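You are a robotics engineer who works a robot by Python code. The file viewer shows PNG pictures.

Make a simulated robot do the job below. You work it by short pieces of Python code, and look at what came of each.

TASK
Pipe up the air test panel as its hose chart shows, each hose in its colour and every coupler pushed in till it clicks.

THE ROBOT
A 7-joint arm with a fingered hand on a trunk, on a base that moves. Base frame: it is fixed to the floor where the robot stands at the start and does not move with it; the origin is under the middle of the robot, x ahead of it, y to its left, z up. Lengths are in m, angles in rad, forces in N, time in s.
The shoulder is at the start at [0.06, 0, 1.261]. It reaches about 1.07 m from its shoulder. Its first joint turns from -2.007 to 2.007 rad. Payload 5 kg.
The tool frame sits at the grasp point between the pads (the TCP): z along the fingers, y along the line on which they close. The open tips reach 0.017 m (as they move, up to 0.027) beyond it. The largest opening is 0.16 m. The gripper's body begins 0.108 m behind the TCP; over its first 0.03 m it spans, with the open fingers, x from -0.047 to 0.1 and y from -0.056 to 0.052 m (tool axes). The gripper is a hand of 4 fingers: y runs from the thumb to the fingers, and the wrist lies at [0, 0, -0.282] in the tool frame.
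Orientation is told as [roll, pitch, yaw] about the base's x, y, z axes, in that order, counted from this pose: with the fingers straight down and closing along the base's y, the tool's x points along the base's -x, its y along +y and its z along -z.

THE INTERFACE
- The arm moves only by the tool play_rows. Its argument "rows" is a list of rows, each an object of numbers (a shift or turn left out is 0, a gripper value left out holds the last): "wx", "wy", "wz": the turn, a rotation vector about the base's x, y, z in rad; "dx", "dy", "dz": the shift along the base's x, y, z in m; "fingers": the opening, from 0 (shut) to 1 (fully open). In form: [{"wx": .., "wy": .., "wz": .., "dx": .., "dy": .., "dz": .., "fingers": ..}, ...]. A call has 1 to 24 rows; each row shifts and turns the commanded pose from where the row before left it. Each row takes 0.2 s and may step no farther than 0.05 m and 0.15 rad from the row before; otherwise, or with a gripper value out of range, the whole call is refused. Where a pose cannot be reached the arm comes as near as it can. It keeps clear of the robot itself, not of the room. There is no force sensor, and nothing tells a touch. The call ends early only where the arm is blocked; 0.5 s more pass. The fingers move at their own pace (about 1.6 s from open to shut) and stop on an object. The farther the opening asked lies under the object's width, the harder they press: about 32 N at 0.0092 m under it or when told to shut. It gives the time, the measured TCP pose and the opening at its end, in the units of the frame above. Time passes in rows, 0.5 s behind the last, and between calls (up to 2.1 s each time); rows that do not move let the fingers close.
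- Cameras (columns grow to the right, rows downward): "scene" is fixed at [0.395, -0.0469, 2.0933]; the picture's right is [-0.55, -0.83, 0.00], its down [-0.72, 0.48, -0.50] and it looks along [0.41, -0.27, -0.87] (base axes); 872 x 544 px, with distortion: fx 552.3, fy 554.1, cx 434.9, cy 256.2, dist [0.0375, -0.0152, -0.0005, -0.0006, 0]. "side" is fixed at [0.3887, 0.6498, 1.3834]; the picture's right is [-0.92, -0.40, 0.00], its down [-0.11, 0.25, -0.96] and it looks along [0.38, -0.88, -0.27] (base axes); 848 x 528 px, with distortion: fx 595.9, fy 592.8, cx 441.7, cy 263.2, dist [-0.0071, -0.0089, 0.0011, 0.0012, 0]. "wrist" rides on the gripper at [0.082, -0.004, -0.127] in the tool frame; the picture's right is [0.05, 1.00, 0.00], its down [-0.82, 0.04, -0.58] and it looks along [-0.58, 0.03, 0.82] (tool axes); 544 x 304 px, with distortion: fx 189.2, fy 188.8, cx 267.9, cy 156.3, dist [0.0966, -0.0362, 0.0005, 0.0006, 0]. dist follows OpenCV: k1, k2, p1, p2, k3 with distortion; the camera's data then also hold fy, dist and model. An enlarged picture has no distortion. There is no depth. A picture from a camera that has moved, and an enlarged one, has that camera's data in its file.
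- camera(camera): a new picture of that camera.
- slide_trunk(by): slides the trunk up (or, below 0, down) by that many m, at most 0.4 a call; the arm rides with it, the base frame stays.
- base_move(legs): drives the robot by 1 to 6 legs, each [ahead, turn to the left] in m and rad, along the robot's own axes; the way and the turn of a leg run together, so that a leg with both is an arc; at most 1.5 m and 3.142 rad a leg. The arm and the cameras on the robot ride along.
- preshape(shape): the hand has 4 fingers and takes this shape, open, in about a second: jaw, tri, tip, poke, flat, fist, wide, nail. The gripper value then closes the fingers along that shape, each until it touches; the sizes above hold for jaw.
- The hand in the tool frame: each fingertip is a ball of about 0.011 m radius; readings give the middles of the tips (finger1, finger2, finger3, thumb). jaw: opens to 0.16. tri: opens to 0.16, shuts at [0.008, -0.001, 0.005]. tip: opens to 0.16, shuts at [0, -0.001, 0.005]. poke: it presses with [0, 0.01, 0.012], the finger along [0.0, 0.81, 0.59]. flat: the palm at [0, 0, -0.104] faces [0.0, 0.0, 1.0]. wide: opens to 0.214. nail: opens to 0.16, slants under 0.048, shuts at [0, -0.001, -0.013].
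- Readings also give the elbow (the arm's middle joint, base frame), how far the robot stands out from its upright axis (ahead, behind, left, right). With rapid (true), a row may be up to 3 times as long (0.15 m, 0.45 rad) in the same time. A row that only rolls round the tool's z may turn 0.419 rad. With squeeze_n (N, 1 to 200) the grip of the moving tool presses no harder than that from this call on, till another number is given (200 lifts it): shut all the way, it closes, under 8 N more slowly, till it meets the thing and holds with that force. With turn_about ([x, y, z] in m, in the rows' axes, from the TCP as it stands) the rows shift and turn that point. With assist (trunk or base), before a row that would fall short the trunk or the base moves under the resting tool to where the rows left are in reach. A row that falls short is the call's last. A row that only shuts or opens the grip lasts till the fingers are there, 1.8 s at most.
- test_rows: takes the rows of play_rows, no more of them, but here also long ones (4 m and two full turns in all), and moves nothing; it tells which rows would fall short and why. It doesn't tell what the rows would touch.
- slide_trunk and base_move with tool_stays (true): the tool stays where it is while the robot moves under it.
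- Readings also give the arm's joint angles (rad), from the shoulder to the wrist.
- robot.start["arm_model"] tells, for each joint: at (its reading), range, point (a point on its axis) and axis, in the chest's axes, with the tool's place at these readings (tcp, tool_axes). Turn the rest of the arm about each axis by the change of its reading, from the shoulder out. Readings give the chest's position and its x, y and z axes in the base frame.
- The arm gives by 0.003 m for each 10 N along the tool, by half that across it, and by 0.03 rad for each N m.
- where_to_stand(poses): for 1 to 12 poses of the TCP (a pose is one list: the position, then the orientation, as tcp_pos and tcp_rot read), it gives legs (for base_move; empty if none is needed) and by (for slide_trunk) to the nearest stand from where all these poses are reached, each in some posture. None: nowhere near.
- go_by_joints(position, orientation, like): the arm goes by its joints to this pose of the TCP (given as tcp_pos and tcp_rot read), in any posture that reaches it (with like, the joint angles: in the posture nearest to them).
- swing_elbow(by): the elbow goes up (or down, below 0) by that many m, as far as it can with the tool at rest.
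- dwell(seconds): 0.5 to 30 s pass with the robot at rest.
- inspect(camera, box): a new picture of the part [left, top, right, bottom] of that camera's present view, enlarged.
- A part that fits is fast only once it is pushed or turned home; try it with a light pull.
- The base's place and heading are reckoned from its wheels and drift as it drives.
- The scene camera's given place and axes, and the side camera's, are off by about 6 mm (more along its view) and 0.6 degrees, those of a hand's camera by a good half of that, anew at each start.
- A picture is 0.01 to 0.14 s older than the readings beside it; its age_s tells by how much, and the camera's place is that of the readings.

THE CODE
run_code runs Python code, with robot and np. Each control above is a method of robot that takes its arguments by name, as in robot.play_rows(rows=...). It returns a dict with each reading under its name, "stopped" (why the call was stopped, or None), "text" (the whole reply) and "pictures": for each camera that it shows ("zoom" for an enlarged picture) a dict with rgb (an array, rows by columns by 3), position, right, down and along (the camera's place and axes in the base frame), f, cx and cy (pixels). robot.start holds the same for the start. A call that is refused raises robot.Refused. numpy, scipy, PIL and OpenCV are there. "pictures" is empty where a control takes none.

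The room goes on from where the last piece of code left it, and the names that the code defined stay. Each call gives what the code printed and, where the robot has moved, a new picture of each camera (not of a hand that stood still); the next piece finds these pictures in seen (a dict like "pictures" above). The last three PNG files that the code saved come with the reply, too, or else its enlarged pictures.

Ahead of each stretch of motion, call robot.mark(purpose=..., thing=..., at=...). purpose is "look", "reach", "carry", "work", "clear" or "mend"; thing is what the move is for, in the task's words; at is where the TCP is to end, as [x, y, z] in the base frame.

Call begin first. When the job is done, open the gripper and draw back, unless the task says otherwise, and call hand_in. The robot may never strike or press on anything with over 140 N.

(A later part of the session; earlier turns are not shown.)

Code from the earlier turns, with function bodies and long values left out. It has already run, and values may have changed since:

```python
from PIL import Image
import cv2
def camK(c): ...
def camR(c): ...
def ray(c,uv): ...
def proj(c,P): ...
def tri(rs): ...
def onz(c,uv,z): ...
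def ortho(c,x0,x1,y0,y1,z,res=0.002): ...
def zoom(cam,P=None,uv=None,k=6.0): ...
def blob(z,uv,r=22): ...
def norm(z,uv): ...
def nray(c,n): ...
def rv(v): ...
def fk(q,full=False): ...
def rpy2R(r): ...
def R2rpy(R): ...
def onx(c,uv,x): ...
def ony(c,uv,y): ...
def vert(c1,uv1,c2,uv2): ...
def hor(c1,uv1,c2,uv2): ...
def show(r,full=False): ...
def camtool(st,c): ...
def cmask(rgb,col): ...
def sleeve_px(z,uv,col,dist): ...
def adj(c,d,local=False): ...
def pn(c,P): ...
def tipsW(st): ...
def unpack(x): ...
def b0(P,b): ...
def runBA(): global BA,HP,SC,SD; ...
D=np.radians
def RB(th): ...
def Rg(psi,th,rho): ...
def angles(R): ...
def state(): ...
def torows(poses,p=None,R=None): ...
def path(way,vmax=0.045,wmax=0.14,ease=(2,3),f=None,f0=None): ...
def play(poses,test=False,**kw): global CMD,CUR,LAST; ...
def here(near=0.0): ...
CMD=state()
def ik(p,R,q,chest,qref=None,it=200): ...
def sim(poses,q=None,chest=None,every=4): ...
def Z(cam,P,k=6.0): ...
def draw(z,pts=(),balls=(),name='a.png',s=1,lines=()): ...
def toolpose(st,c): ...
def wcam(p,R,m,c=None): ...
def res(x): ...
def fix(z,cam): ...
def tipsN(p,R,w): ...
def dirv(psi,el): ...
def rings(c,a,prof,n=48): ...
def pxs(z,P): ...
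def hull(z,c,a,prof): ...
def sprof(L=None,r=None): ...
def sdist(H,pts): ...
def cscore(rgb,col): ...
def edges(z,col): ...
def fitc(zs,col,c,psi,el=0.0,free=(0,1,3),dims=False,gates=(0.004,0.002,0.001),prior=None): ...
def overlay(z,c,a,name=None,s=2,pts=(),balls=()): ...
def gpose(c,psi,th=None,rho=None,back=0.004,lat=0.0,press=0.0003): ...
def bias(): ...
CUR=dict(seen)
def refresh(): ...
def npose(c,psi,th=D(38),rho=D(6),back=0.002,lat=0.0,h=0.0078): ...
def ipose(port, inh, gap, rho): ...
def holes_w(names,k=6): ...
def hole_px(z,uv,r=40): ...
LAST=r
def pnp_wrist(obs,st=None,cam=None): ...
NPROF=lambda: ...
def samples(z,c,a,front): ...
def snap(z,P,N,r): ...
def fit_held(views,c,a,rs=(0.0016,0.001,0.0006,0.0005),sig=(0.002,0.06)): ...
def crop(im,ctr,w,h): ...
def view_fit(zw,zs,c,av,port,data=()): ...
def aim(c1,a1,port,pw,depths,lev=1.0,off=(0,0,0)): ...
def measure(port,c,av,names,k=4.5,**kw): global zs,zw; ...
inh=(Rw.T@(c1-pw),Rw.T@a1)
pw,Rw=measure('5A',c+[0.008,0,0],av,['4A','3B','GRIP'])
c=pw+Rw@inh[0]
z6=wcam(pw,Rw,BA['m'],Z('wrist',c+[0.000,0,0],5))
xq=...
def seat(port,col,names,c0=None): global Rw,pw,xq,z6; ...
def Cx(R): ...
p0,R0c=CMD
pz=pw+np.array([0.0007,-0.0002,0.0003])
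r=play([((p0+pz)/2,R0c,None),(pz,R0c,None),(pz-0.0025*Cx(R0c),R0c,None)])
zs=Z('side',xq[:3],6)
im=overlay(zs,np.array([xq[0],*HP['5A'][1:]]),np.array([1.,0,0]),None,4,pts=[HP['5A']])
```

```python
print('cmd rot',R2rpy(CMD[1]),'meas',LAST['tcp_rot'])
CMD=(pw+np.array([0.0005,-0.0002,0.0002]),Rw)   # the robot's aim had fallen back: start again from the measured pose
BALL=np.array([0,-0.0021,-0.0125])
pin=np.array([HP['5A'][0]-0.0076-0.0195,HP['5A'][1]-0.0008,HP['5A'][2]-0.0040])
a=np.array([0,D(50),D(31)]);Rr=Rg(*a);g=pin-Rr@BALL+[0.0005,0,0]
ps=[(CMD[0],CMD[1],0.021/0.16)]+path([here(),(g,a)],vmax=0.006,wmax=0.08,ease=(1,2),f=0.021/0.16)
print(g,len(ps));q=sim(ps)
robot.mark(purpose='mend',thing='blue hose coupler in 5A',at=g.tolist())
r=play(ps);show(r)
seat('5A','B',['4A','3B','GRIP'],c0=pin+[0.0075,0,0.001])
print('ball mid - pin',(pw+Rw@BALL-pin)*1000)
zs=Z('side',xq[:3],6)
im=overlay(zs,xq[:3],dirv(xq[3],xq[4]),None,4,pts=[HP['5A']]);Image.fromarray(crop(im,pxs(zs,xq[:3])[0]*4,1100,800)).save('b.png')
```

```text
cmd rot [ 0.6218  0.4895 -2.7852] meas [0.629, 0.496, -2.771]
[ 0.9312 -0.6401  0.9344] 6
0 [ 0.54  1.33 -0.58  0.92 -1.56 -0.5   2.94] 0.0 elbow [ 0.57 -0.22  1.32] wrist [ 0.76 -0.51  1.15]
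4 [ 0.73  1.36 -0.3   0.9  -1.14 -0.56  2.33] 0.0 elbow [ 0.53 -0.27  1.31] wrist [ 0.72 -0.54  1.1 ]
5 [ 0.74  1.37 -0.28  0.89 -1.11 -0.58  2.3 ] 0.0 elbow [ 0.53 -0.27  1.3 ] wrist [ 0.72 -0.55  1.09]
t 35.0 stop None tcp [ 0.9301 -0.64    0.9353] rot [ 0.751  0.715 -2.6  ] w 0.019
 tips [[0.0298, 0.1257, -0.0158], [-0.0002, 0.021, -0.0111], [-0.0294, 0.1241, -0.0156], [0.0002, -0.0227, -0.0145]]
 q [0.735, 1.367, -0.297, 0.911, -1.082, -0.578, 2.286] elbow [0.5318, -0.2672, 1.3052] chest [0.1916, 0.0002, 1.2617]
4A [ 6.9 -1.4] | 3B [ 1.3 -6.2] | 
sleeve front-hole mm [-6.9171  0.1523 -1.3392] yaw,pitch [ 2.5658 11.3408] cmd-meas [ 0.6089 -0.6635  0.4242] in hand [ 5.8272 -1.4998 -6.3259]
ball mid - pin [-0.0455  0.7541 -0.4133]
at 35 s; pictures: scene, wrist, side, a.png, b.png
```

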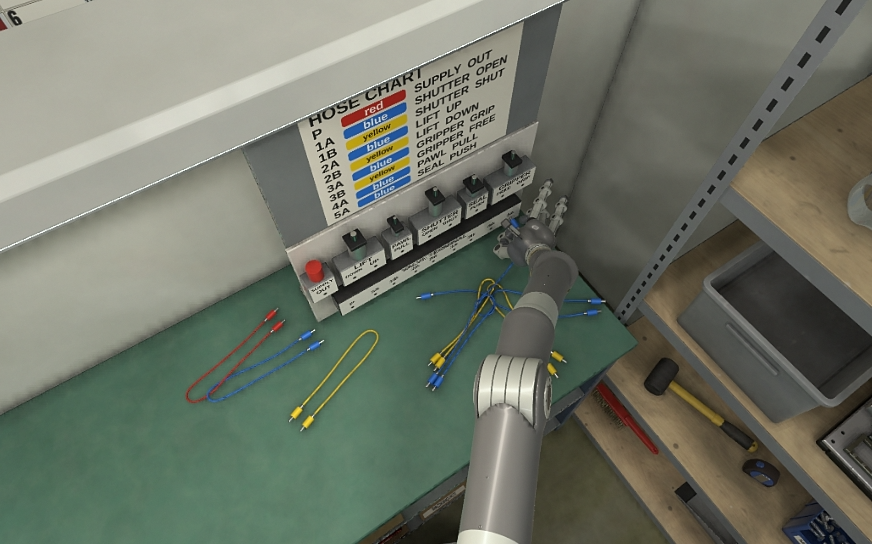

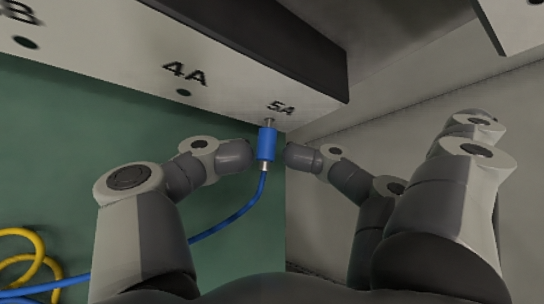

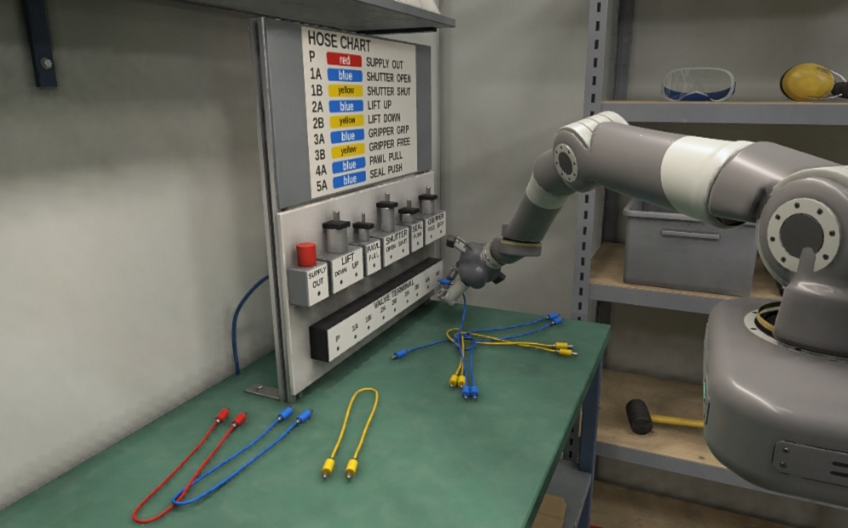

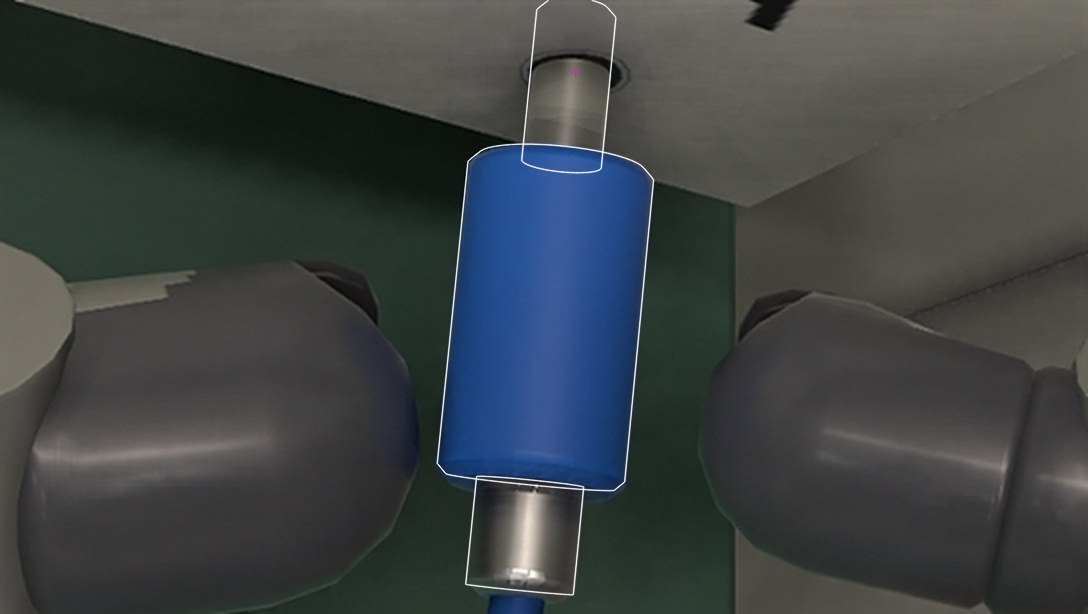

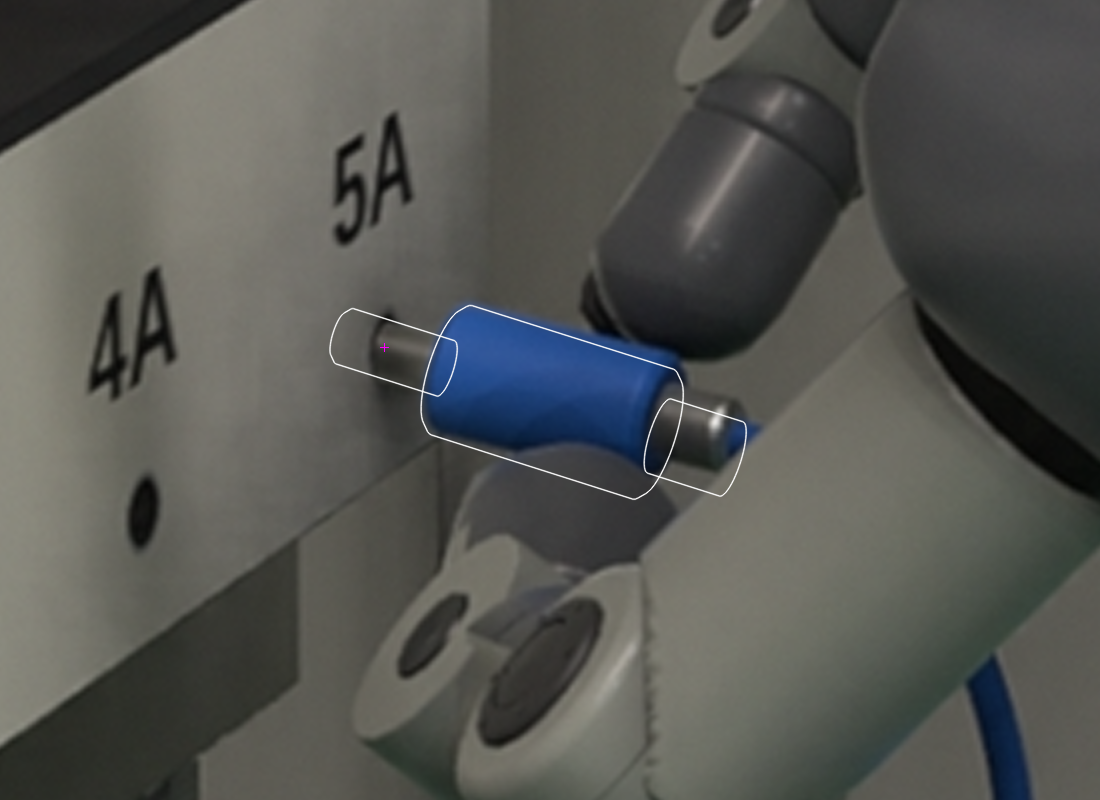

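```python
xq,e,n=fitc([z6,zs],'B',xq[:3]+[0,0,0.0008],0.0,D(7),free=(0,1,2,3,4),gates=(0.0015,0.0008,0.0005))
cq,aq=xq[:3],dirv(xq[3],xq[4]);print((cq+aq*0.012-HP['5A'])*1000,np.degrees(xq[3:5]),e,n)
pin=cq-aq*0.007;err=pin-(pw+Rw@BALL);print('err',err*1000)
view_fit(z6,zs,cq,aq,'5A')
p0,R0c=CMD
r=play([(p0+err,R0c,None),(p0+err,R0c,0.0)],squeeze_n=200);show(r)
seat('5A','B',['4A','3B'],c0=cq)
zs=Z('side',xq[:3],6)
xq,e,n=fitc([z6,zs],'B',cq,0.0,D(7),free=(0,1,2,3,4),gates=(0.0015,0.0008,0.0005))
cq,aq=xq[:3],dirv(xq[3],xq[4]);print((cq+aq*0.012-HP['5A'])*1000,np.degrees(xq[3:5]),e,n,'in hand',Rw.T@(cq-pw),Rw.T@aq)
view_fit(z6,zs,cq-aq*0.017,aq,'5A') if False else None
Image.fromarray(np.hstack([crop(overlay(z6,cq,aq,None,2),pxs(z6,cq)[0]*2,560,600),crop(overlay(zs,cq,aq,None,4),pxs(zs,cq)[0]*4,560,600)])).save('a.png')
```

```text
[-7.5103  0.5096 -0.8144] [0.7723 8.5247] 6.150035237879551e-05 [457, 94]
err [0.8468 0.3023 0.7824]
t 36.7 stop None tcp [ 0.9309 -0.6402  0.9344] rot [ 0.751  0.715 -2.6  ] w 0.0075
 tips [[0.0297, 0.1086, -0.0023], [-0.0002, 0.0136, -0.012], [-0.0299, 0.1078, -0.0033], [-0.0005, -0.0161, -0.0153]]
 q [0.733, 1.368, -0.297, 0.908, -1.087, -0.576, 2.295] elbow [0.5333, -0.2645, 1.3023] chest [0.1916, 0.0002, 1.2617]
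4A [8.9 3. ] | 3B [ 3.8 -0.6] | 
sleeve front-hole mm [-6.1148 -0.8069 -1.9041] yaw,pitch [ 4.4426 10.0366] cmd-meas [ 0.036  -0.3031  1.363 ] in hand [ 4.8142 -0.465  -6.3035]
[-6.995   0.5124  0.2986] [ 5.1409 11.7288] 0.0001224543600580397 [368, 59] in hand [ 0.006  -0.0005 -0.0083] [0.7988 0.0245 0.601 ]
at 37 s; pictures: scene, wrist, side, a.png
```

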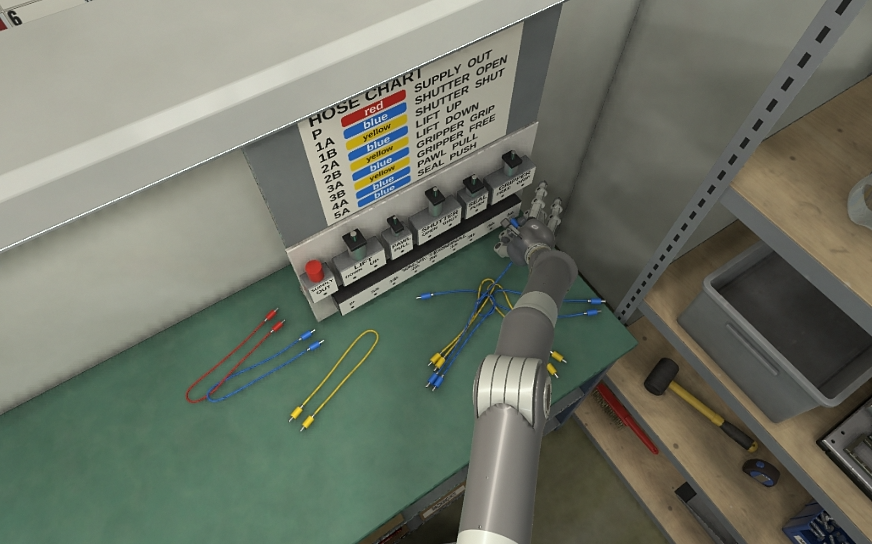

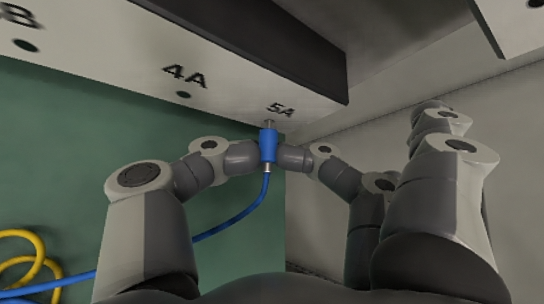

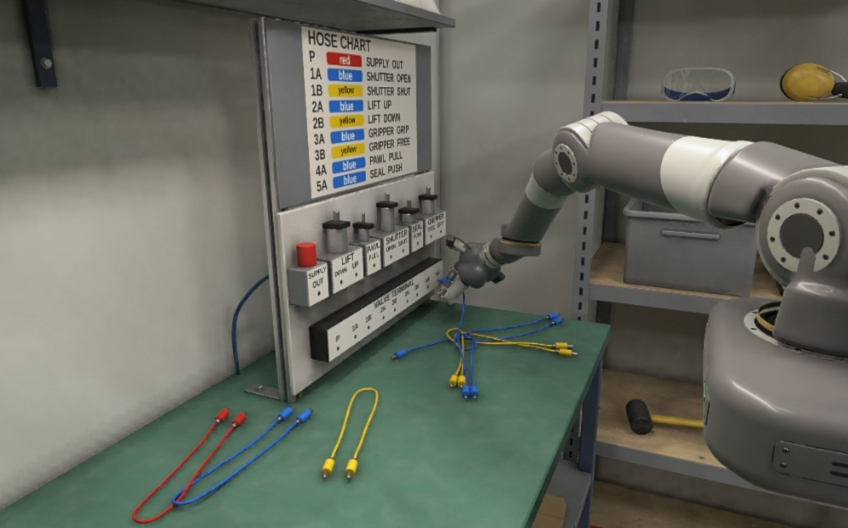

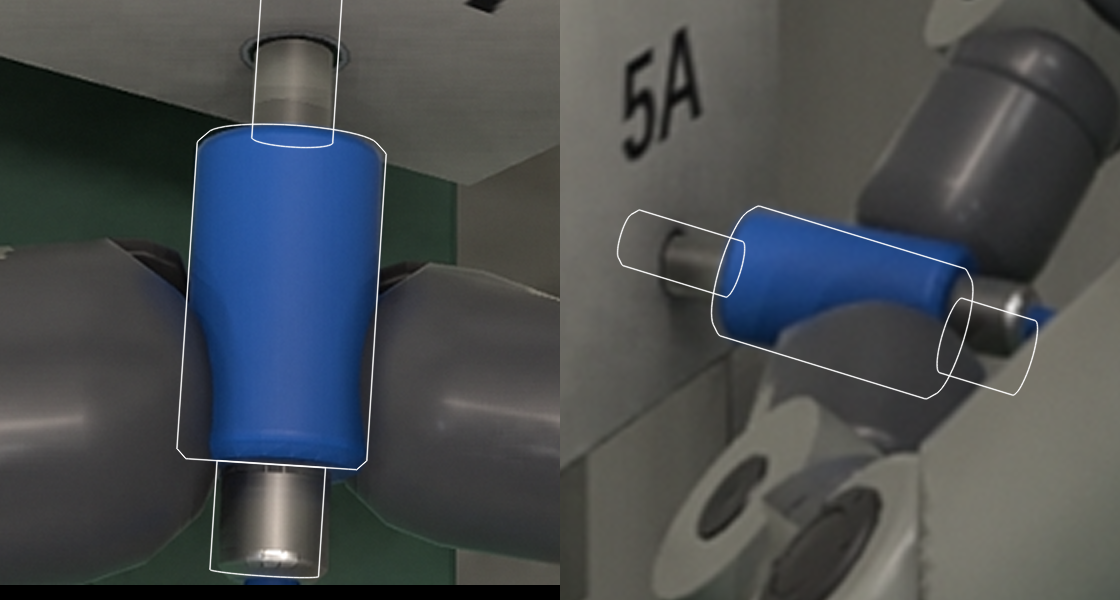

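```python
def uncrop(z,s,ctrP,w,h,uv):
    c=pxs(z,ctrP)[0]*s
    return (np.array(uv)+[int(c[0])-w//2,int(c[1])-h//2]+0.5)/s-0.5
u1=uncrop(z6,2,cq,560,600,(267,577));u2=uncrop(zs,4,cq,560,600,(1021-560,322))
E,e=tri([ray(z6,u1),ray(zs,u2)]);print((E-HP['5A'])*1000,e)
aq=HP['5A']-E;aq/=np.linalg.norm(aq);cq=E+aq*0.020
print(aq,(cq+aq*0.012-HP['5A'])*1000,'in hand',Rw.T@(cq-pw),Rw.T@aq)
Image.fromarray(np.hstack([crop(overlay(z6,cq,aq,None,2),pxs(z6,cq)[0]*2,560,600),crop(overlay(zs,cq,aq,None,4),pxs(zs,cq)[0]*4,560,600)])).save('a.png')
```

```text
[-39.2874   0.5632  -1.4238] [np.float64(0.0001628586597375269), np.float64(0.000162858659737513)]
[ 0.9992 -0.0143  0.0362] [-7.3117  0.1048 -0.265 ] in hand [ 0.0068 -0.0005 -0.0099] [0.6653 0.0255 0.7462]
at 37 s; pictures: a.png
```

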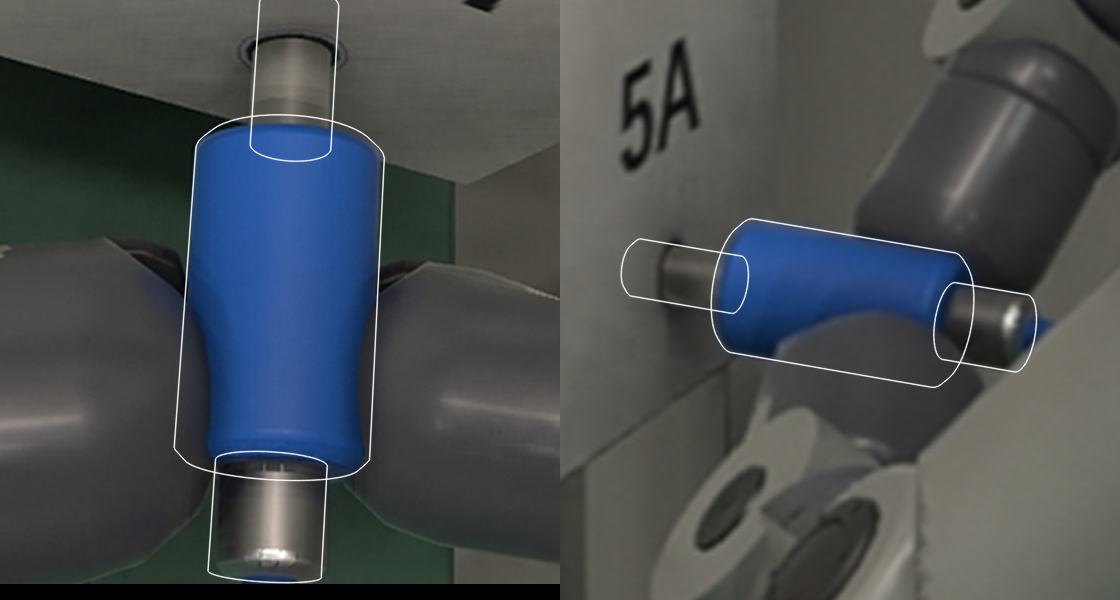

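```python
inh=(Rw.T@(cq-pw),Rw.T@aq)
p0,R0c=CMD;cx=Cx(R0c);print(cx);b_free=np.array([0.0006,-0.0005,0.0004])
p1=p0+[0.0015,-0.0003,0.0006]
robot.mark(purpose='work',thing='blue hose coupler into port 5A',at=(p0+[0.008,0,0]).tolist())
r=play([(p1,R0c,None),(p1+0.0015*cx,R0c,None),(p1+0.003*cx,R0c,None)]);show(r)
def look(port,names,col='B'):
    global pw,Rw,z6,zs
    refresh();o=holes_w(names);pw,Rw,s=pnp_wrist(o)
    c=pw+Rw@inh[0];av=Rw@inh[1]
    z6=wcam(pw,Rw,BA['m'],Z('wrist',c+[0.002,0,0],5));zs=Z('side',c,6)
    dfl=pw+b_free-CMD[0];z=Rw[:,2];F=(dfl-0.5*z*(z@dfl))/0.00015
    print('front if unslipped',(c+av*0.012-HP[port])*1000,'deflection',dfl*1000,'force',F)
    Image.fromarray(np.hstack([crop(overlay(z6,c,av,None,2,pts=[HP[port]]),pxs(z6,c)[0]*2,560,600),crop(overlay(zs,c,av,None,4,pts=[HP[port]]),pxs(zs,c)[0]*4,560,600)])).save('a.png')
look('5A',['4A','3B'])
```

```text
[ 1.     -0.1598 -0.266 ]
t 37.7 stop None tcp [ 0.9334 -0.6407  0.9346] rot [ 0.749  0.712 -2.6  ] w 0.0081
 tips [[0.0295, 0.0949, 0.0035], [-0.0008, 0.0139, -0.0132], [-0.0302, 0.0956, 0.0041], [-0.0005, -0.0161, -0.0153]]
 q [0.731, 1.375, -0.298, 0.892, -1.1, -0.572, 2.307] elbow [0.5337, -0.2669, 1.3001] chest [0.1912, 0.0008, 1.2622]
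4A [ 5.9 -0.2] | 3B [ 2.3 -4.4] | 
front if unslipped [-5.78   -0.3043 -0.3121] deflection [-2.43    0.1734 -0.7895] force [-12.4753  -0.5027  -7.977 ]
at 38 s; pictures: scene, wrist, side, a.png
```

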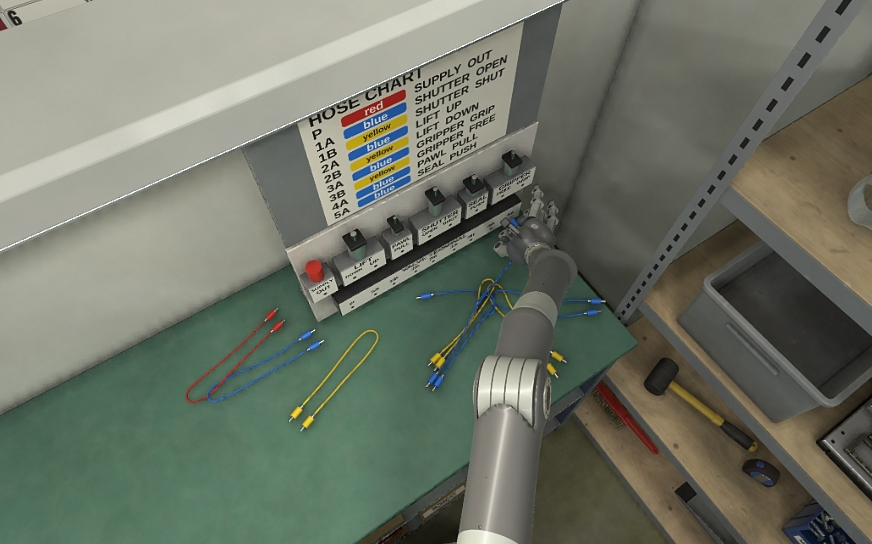

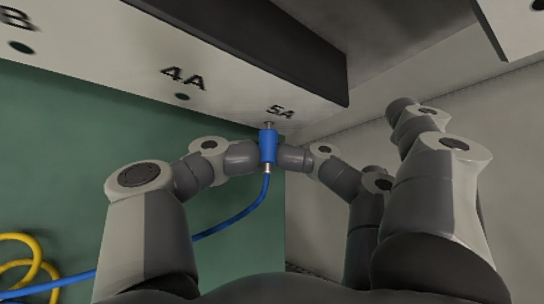

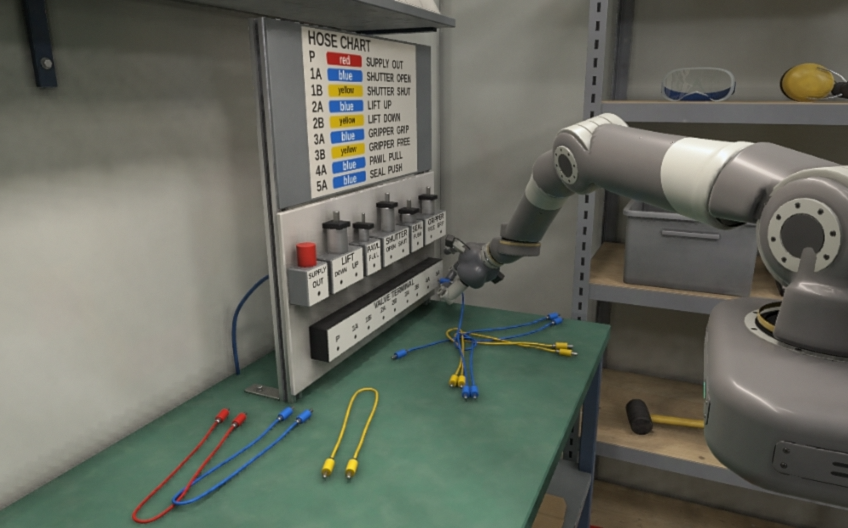

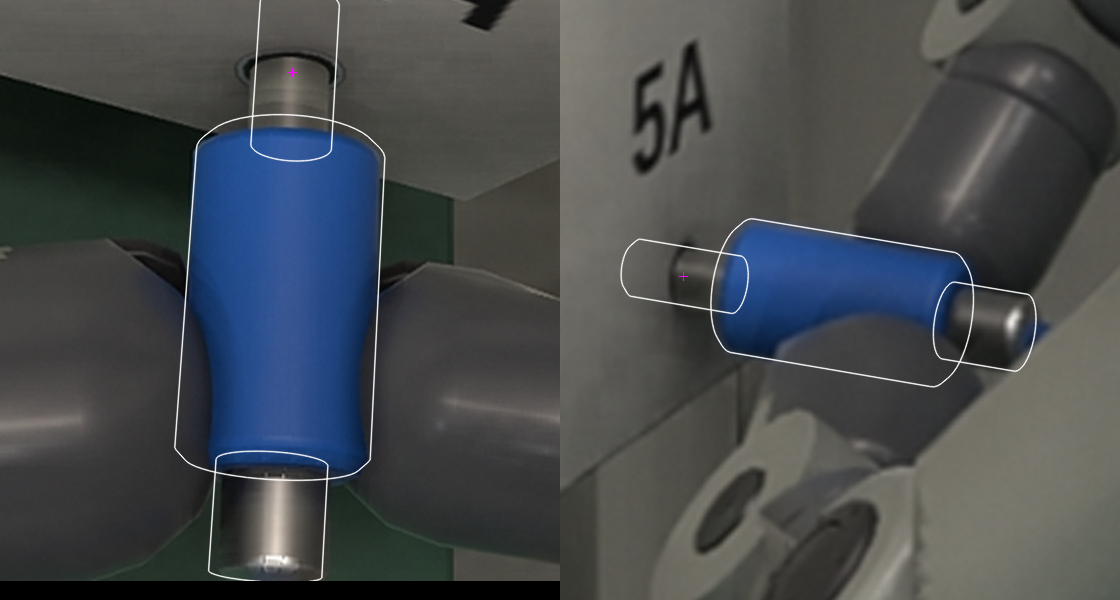

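```python
p0,R0c=CMD
r=play([(p0+k*cx+[0,0,0.0002],R0c,None) for k in (0.002,0.004)]);show(r)
look('5A',['4A','3B'])
```

```text
t 38.3 stop None tcp [ 0.9338 -0.6408  0.9327] rot [ 0.752  0.714 -2.602] w 0.0091
 tips [[0.0295, 0.0949, 0.0035], [-0.0008, 0.0139, -0.0132], [-0.0295, 0.094, 0.0033], [0.0001, -0.0164, -0.0163]]
 q [0.733, 1.384, -0.3, 0.878, -1.11, -0.569, 2.321] elbow [0.5302, -0.2666, 1.2985] chest [0.1904, 0.0002, 1.2629]
4A [9.4 9.1] | 3B [4.3 4.9] | 
front if unslipped [-4.5742 -1.4761 -1.8507] deflection [-5.2149 -0.3495 -1.4783] force [-27.0725  -5.7681 -15.4406]
at 38 s; pictures: scene, wrist, side, a.png
```

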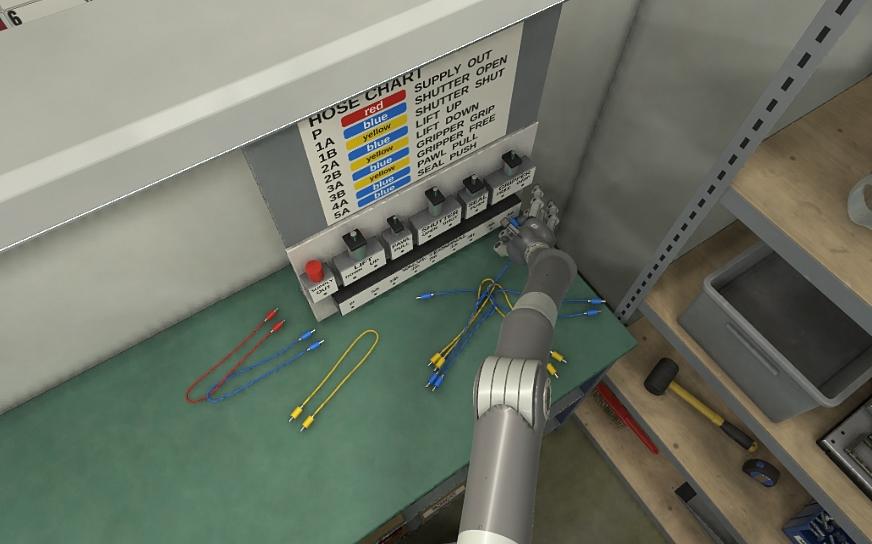

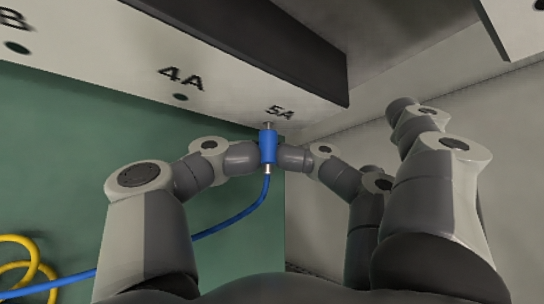

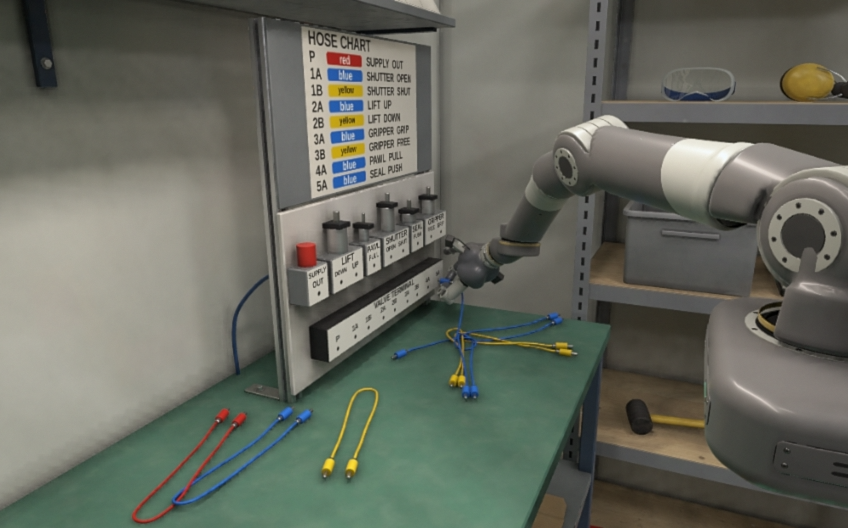

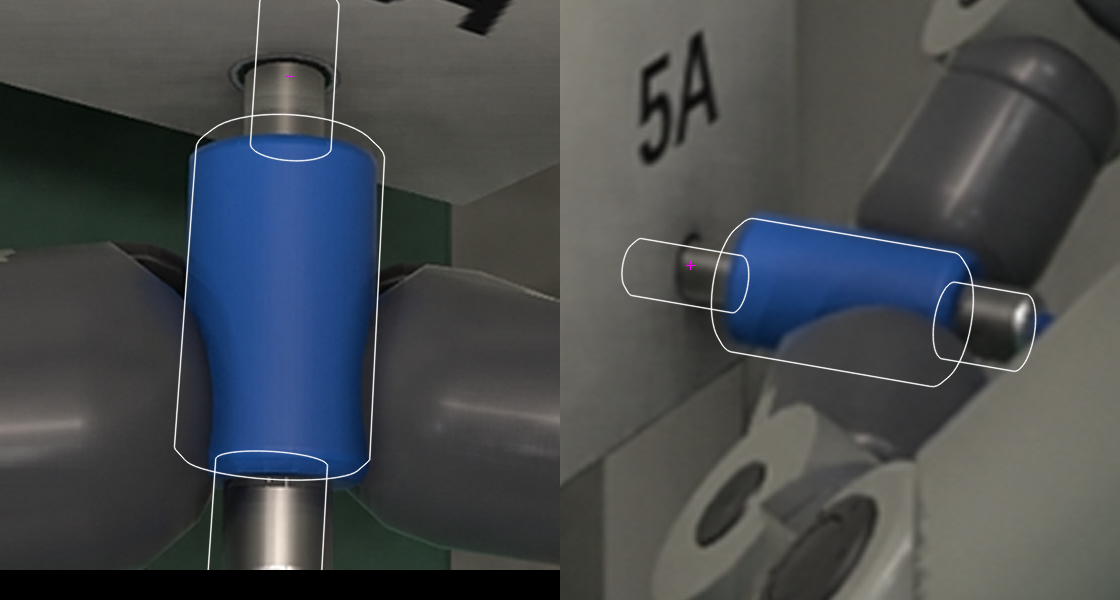

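```python
p0,R0c=CMD
r=play([(p0+[0.0005,0.0012,0.0016],R0c,None),(p0+[0.002,0.0013,0.0019],R0c,None),(p0+[0.003,0.0014,0.0021],R0c,None)]);show(r)
look('5A',['4A','3B'])
```

```text
t 39.1 stop None tcp [ 0.9349 -0.6407  0.934 ] rot [ 0.749  0.71  -2.605] w 0.0089
 tips [[0.0295, 0.0949, 0.0035], [-0.0008, 0.0139, -0.0132], [-0.0295, 0.094, 0.0033], [0.0001, -0.0164, -0.0163]]
 q [0.73, 1.384, -0.304, 0.873, -1.119, -0.565, 2.334] elbow [0.5327, -0.2656, 1.2946] chest [0.1903, 0.0001, 1.2629]
4A [ 9.3 11.1] | 3B [6.  7.9] | 
front if unslipped [-3.1649 -1.4392 -0.9203] deflection [-6.8408 -1.6977 -2.626 ] force [-37.6161 -14.9102 -23.3413]
at 39 s; pictures: scene, wrist, side, a.png
```

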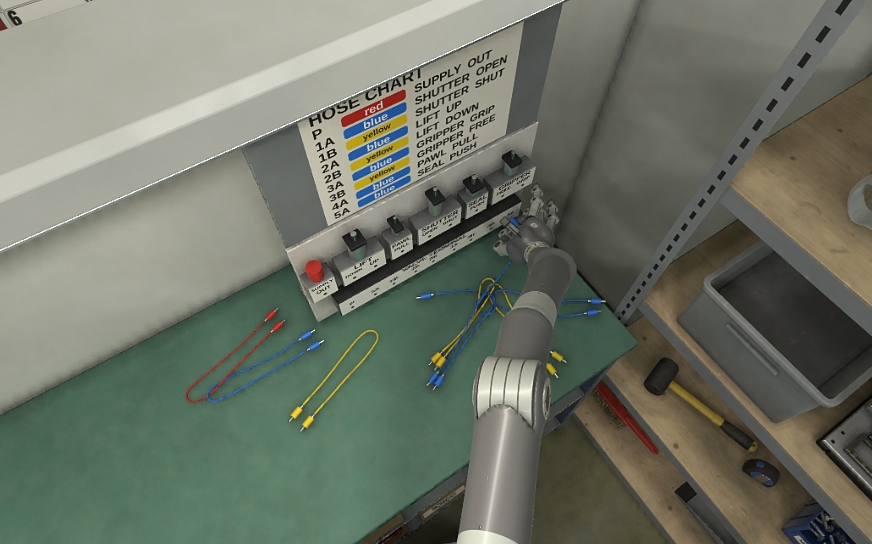

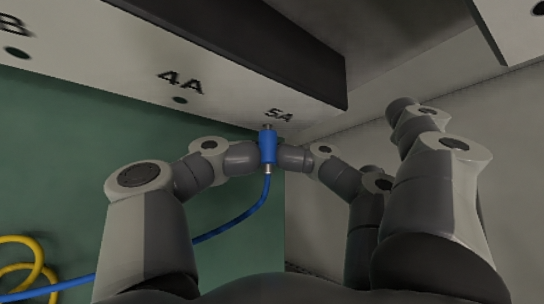

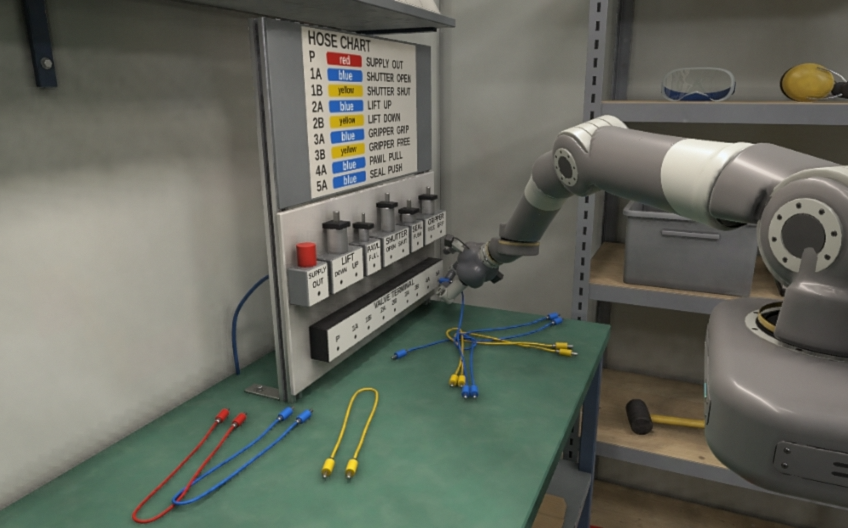

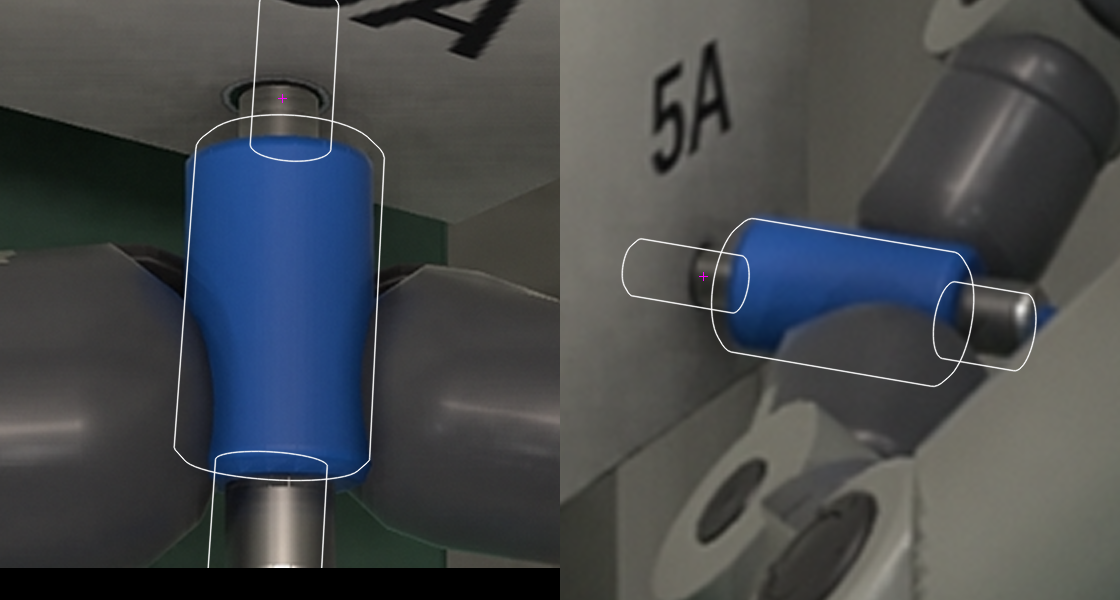

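```python
p0,R0c=CMD
r=play([(p0+[0.001,0.0012,0.0003],R0c,None),(p0+[0.003,0.0018,0.0006],R0c,None)]);show(r)
look('5A',['4A','3B'])
```

```text
t 40.1 stop None tcp [ 0.94   -0.6392  0.9361] rot [ 0.749  0.712 -2.602] w 0.0088
 tips [[0.0295, 0.0949, 0.0035], [-0.0008, 0.0139, -0.0132], [-0.0295, 0.094, 0.0033], [0.0001, -0.0164, -0.0163]]
 q [0.726, 1.389, -0.307, 0.857, -1.138, -0.564, 2.356] elbow [0.5373, -0.2647, 1.2956] chest [0.1908, -0.0002, 1.2629]
4A [ 4.7 -0.3] | 3B [ 1.3 -4.2] | 
front if unslipped [ 1.0547 -0.0572  1.1951] deflection [-5.5877 -2.1433 -1.1233] force [-29.8796 -17.5547 -12.8595]
at 40 s; pictures: scene, wrist, side, a.png
```

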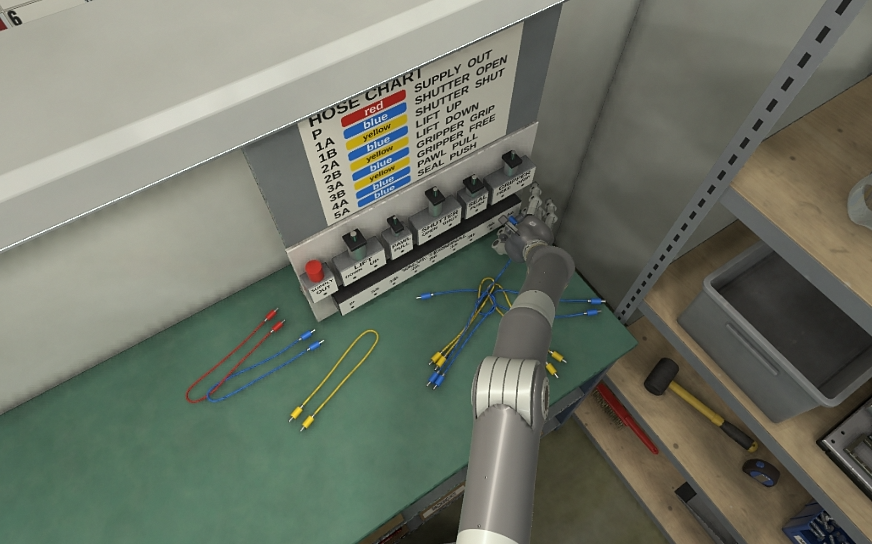

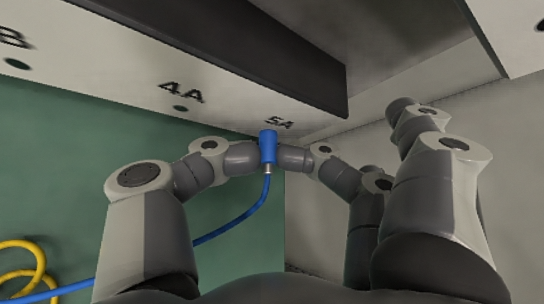

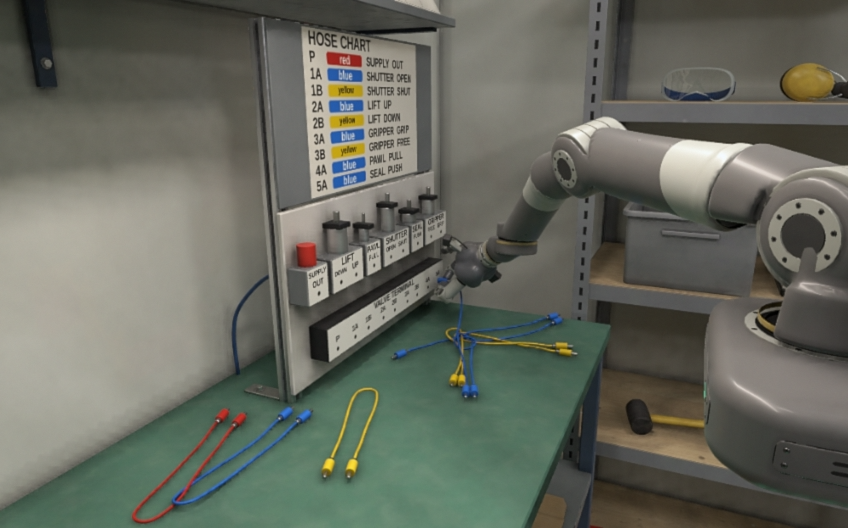

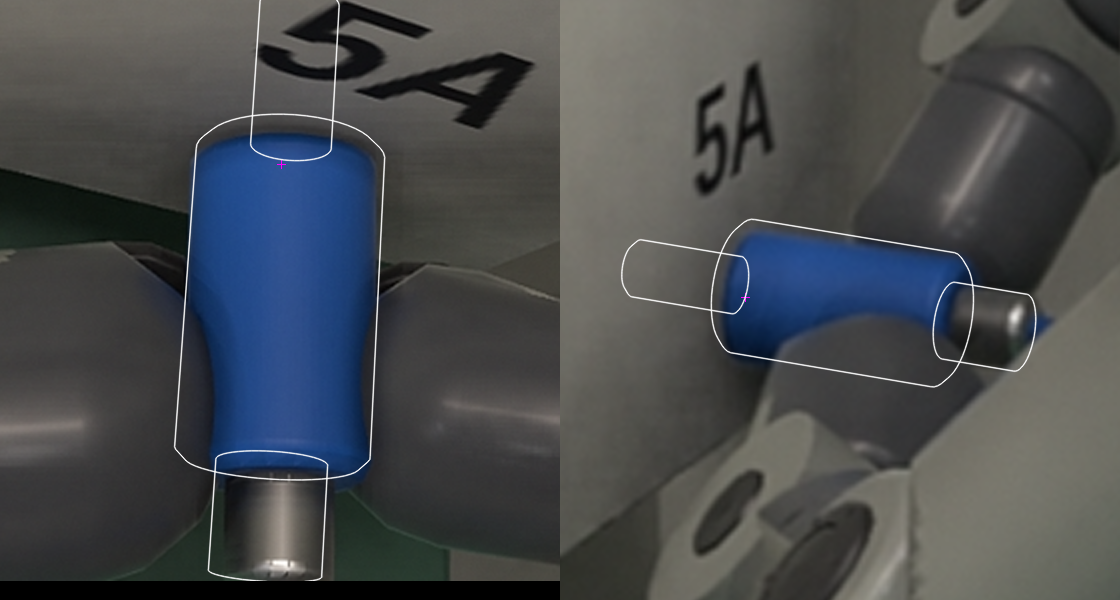

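```python
p0,R0c=CMD;pz=pw+b_free+[-0.0012,0,-0.0005];dv=np.array([1,0.3,0.25])
robot.mark(purpose='work',thing='light pull on blue coupler in 5A',at=pz.tolist())
r=play([((p0+pz)/2,R0c,None),(pz,R0c,None),(pz-0.003*dv,R0c,None)]);show(r)
look('5A',['4A','3B'])
```

```text
t 41.0 stop None tcp [ 0.9386 -0.6395  0.9351] rot [ 0.75   0.712 -2.595] w 0.007
 tips [[0.0295, 0.0949, 0.0035], [-0.0009, 0.0139, -0.0121], [-0.0295, 0.094, 0.0033], [-0.0003, -0.0158, -0.0152]]
 q [0.731, 1.384, -0.3, 0.869, -1.122, -0.571, 2.335] elbow [0.532, -0.2645, 1.2933] chest [0.193, -0.0004, 1.2622]
4A [ 3.1 10.1] | 3B [ 0.7 10. ] | 
front if unslipped [0.1254 0.699  0.6279] deflection [3.3157 1.6231 0.6638] force [17.9765 12.6244  7.417 ]
at 41 s; pictures: scene, wrist, side, a.png
```

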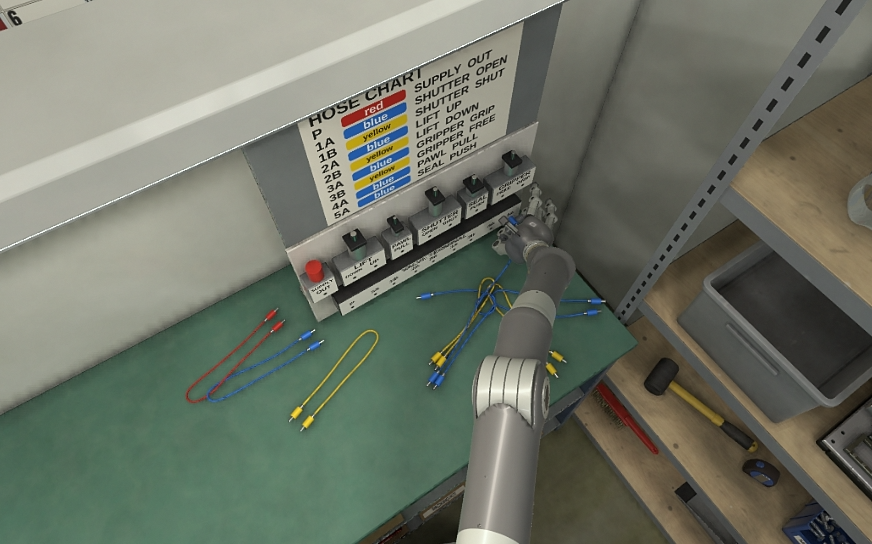

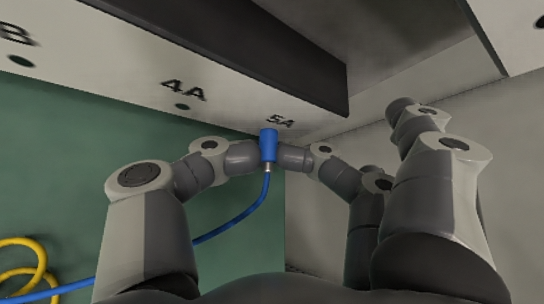

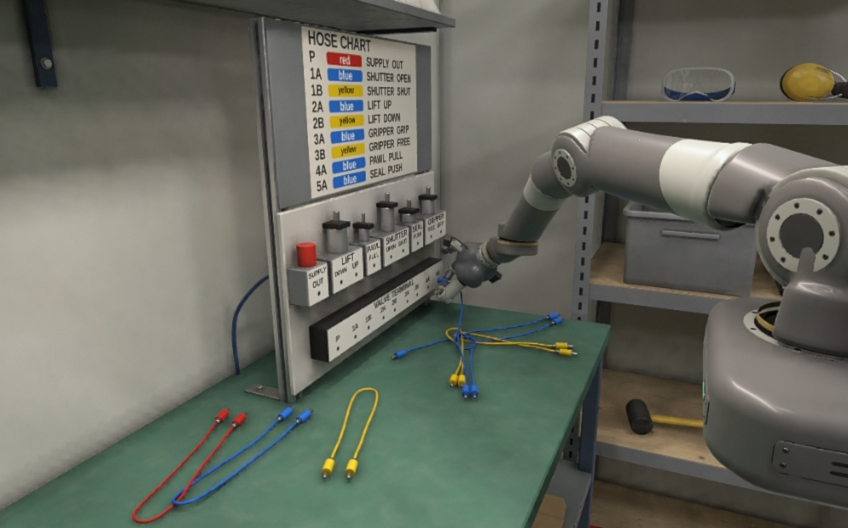

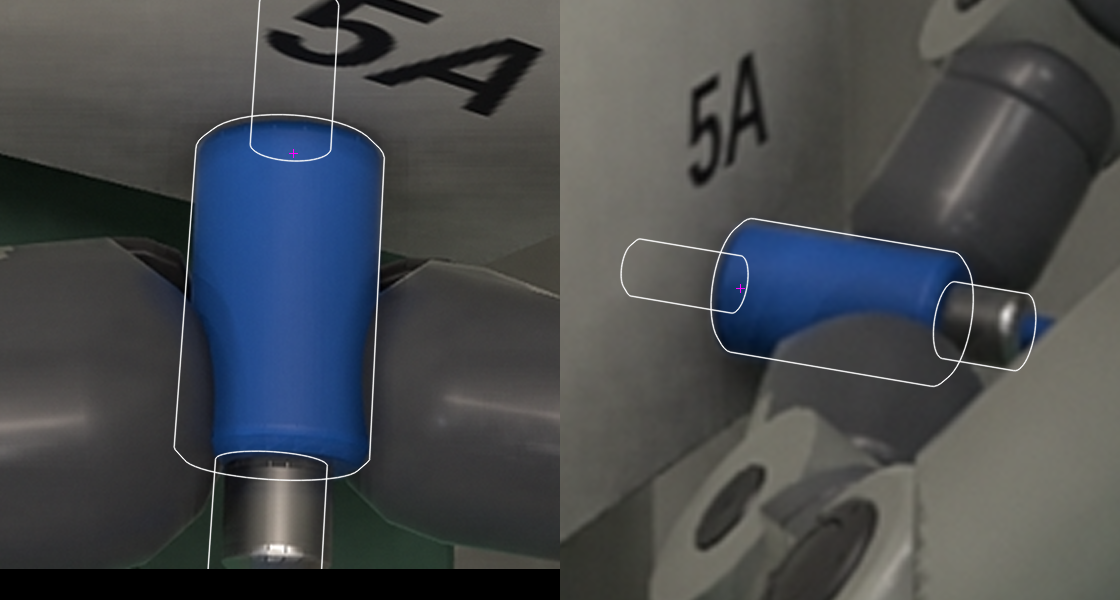

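```python
def ortho_zoom(cam,ctr,half,res=0.0004,k=None,z=0.8672):
    ctr=np.array([ctr[0],ctr[1],z]);c=fix(CUR[cam],cam)
    dist=(ctr-c['position'])@c['along'];H=c['rgb'].shape[0]
    k=k or min(6,max(1.0,H/(2.6*half*c['f']/dist)))
    zz=Z(cam,ctr,k)
    return ortho(zz,ctr[0]-half,ctr[0]+half,ctr[1]-half,ctr[1]+half,z,res),zz
def grid(im,x1,y1,res,step=0.05):
    im=im.copy();H,W=im.shape[:2]
    for x in np.arange(np.floor(x1/step)*step,x1-H*res,-step):
        v=int(round((x1-x)/res));cv2.putText(im,'%.2f'%x,(0,v+4),0,0.4,(255,255,255),1)
        for y in np.arange(np.floor(y1/step)*step,y1-W*res,-step):
            u=int(round((y1-y)/res));cv2.drawMarker(im,(u,v),(255,255,255),cv2.MARKER_CROSS,5,1)
    for y in np.arange(np.floor(y1/step)*step,y1-W*res,-step):
        u=int(round((y1-y)/res));cv2.putText(im,'%.2f'%y,(u-20,H-4),0,0.4,(255,255,255),1)
    return im
def omap(cam,x0,x1,y0,y1,res=0.0007,k=None,name=None):
    c=fix(CUR[cam],cam);ctr=np.array([(x0+x1)/2,(y0+y1)/2,0.8672])
    uv=proj(c,[[x,y,0.8672] for x in(x0,x1) for y in(y0,y1)]);H,W=c['rgb'].shape[:2]
    lo=np.clip(uv.min(0),0,[W,H]);hi=np.clip(uv.max(0),0,[W,H])
    zz=fix(robot.inspect(camera=cam,box=[float(lo[0]),float(lo[1]),float(hi[0]),float(hi[1])])['pictures']['zoom'],cam)
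    im=grid(ortho(zz,x0,x1,y0,y1,0.8672,res),x1,y1,res)
    if name: Image.fromarray(im).save(name)
    return im
omap('scene',0.52,0.95,-0.74,-0.15,0.0006,name='a.png');omap('side',0.52,0.95,-0.74,-0.15,0.0006,name='b.png')
zq=Z('side',np.array([0.75,-0.48,0.867]),3.2);Image.fromarray(zq['rgb']).save('c.png')
```

```text
at 41 s; pictures: a.png, b.png, c.png
```

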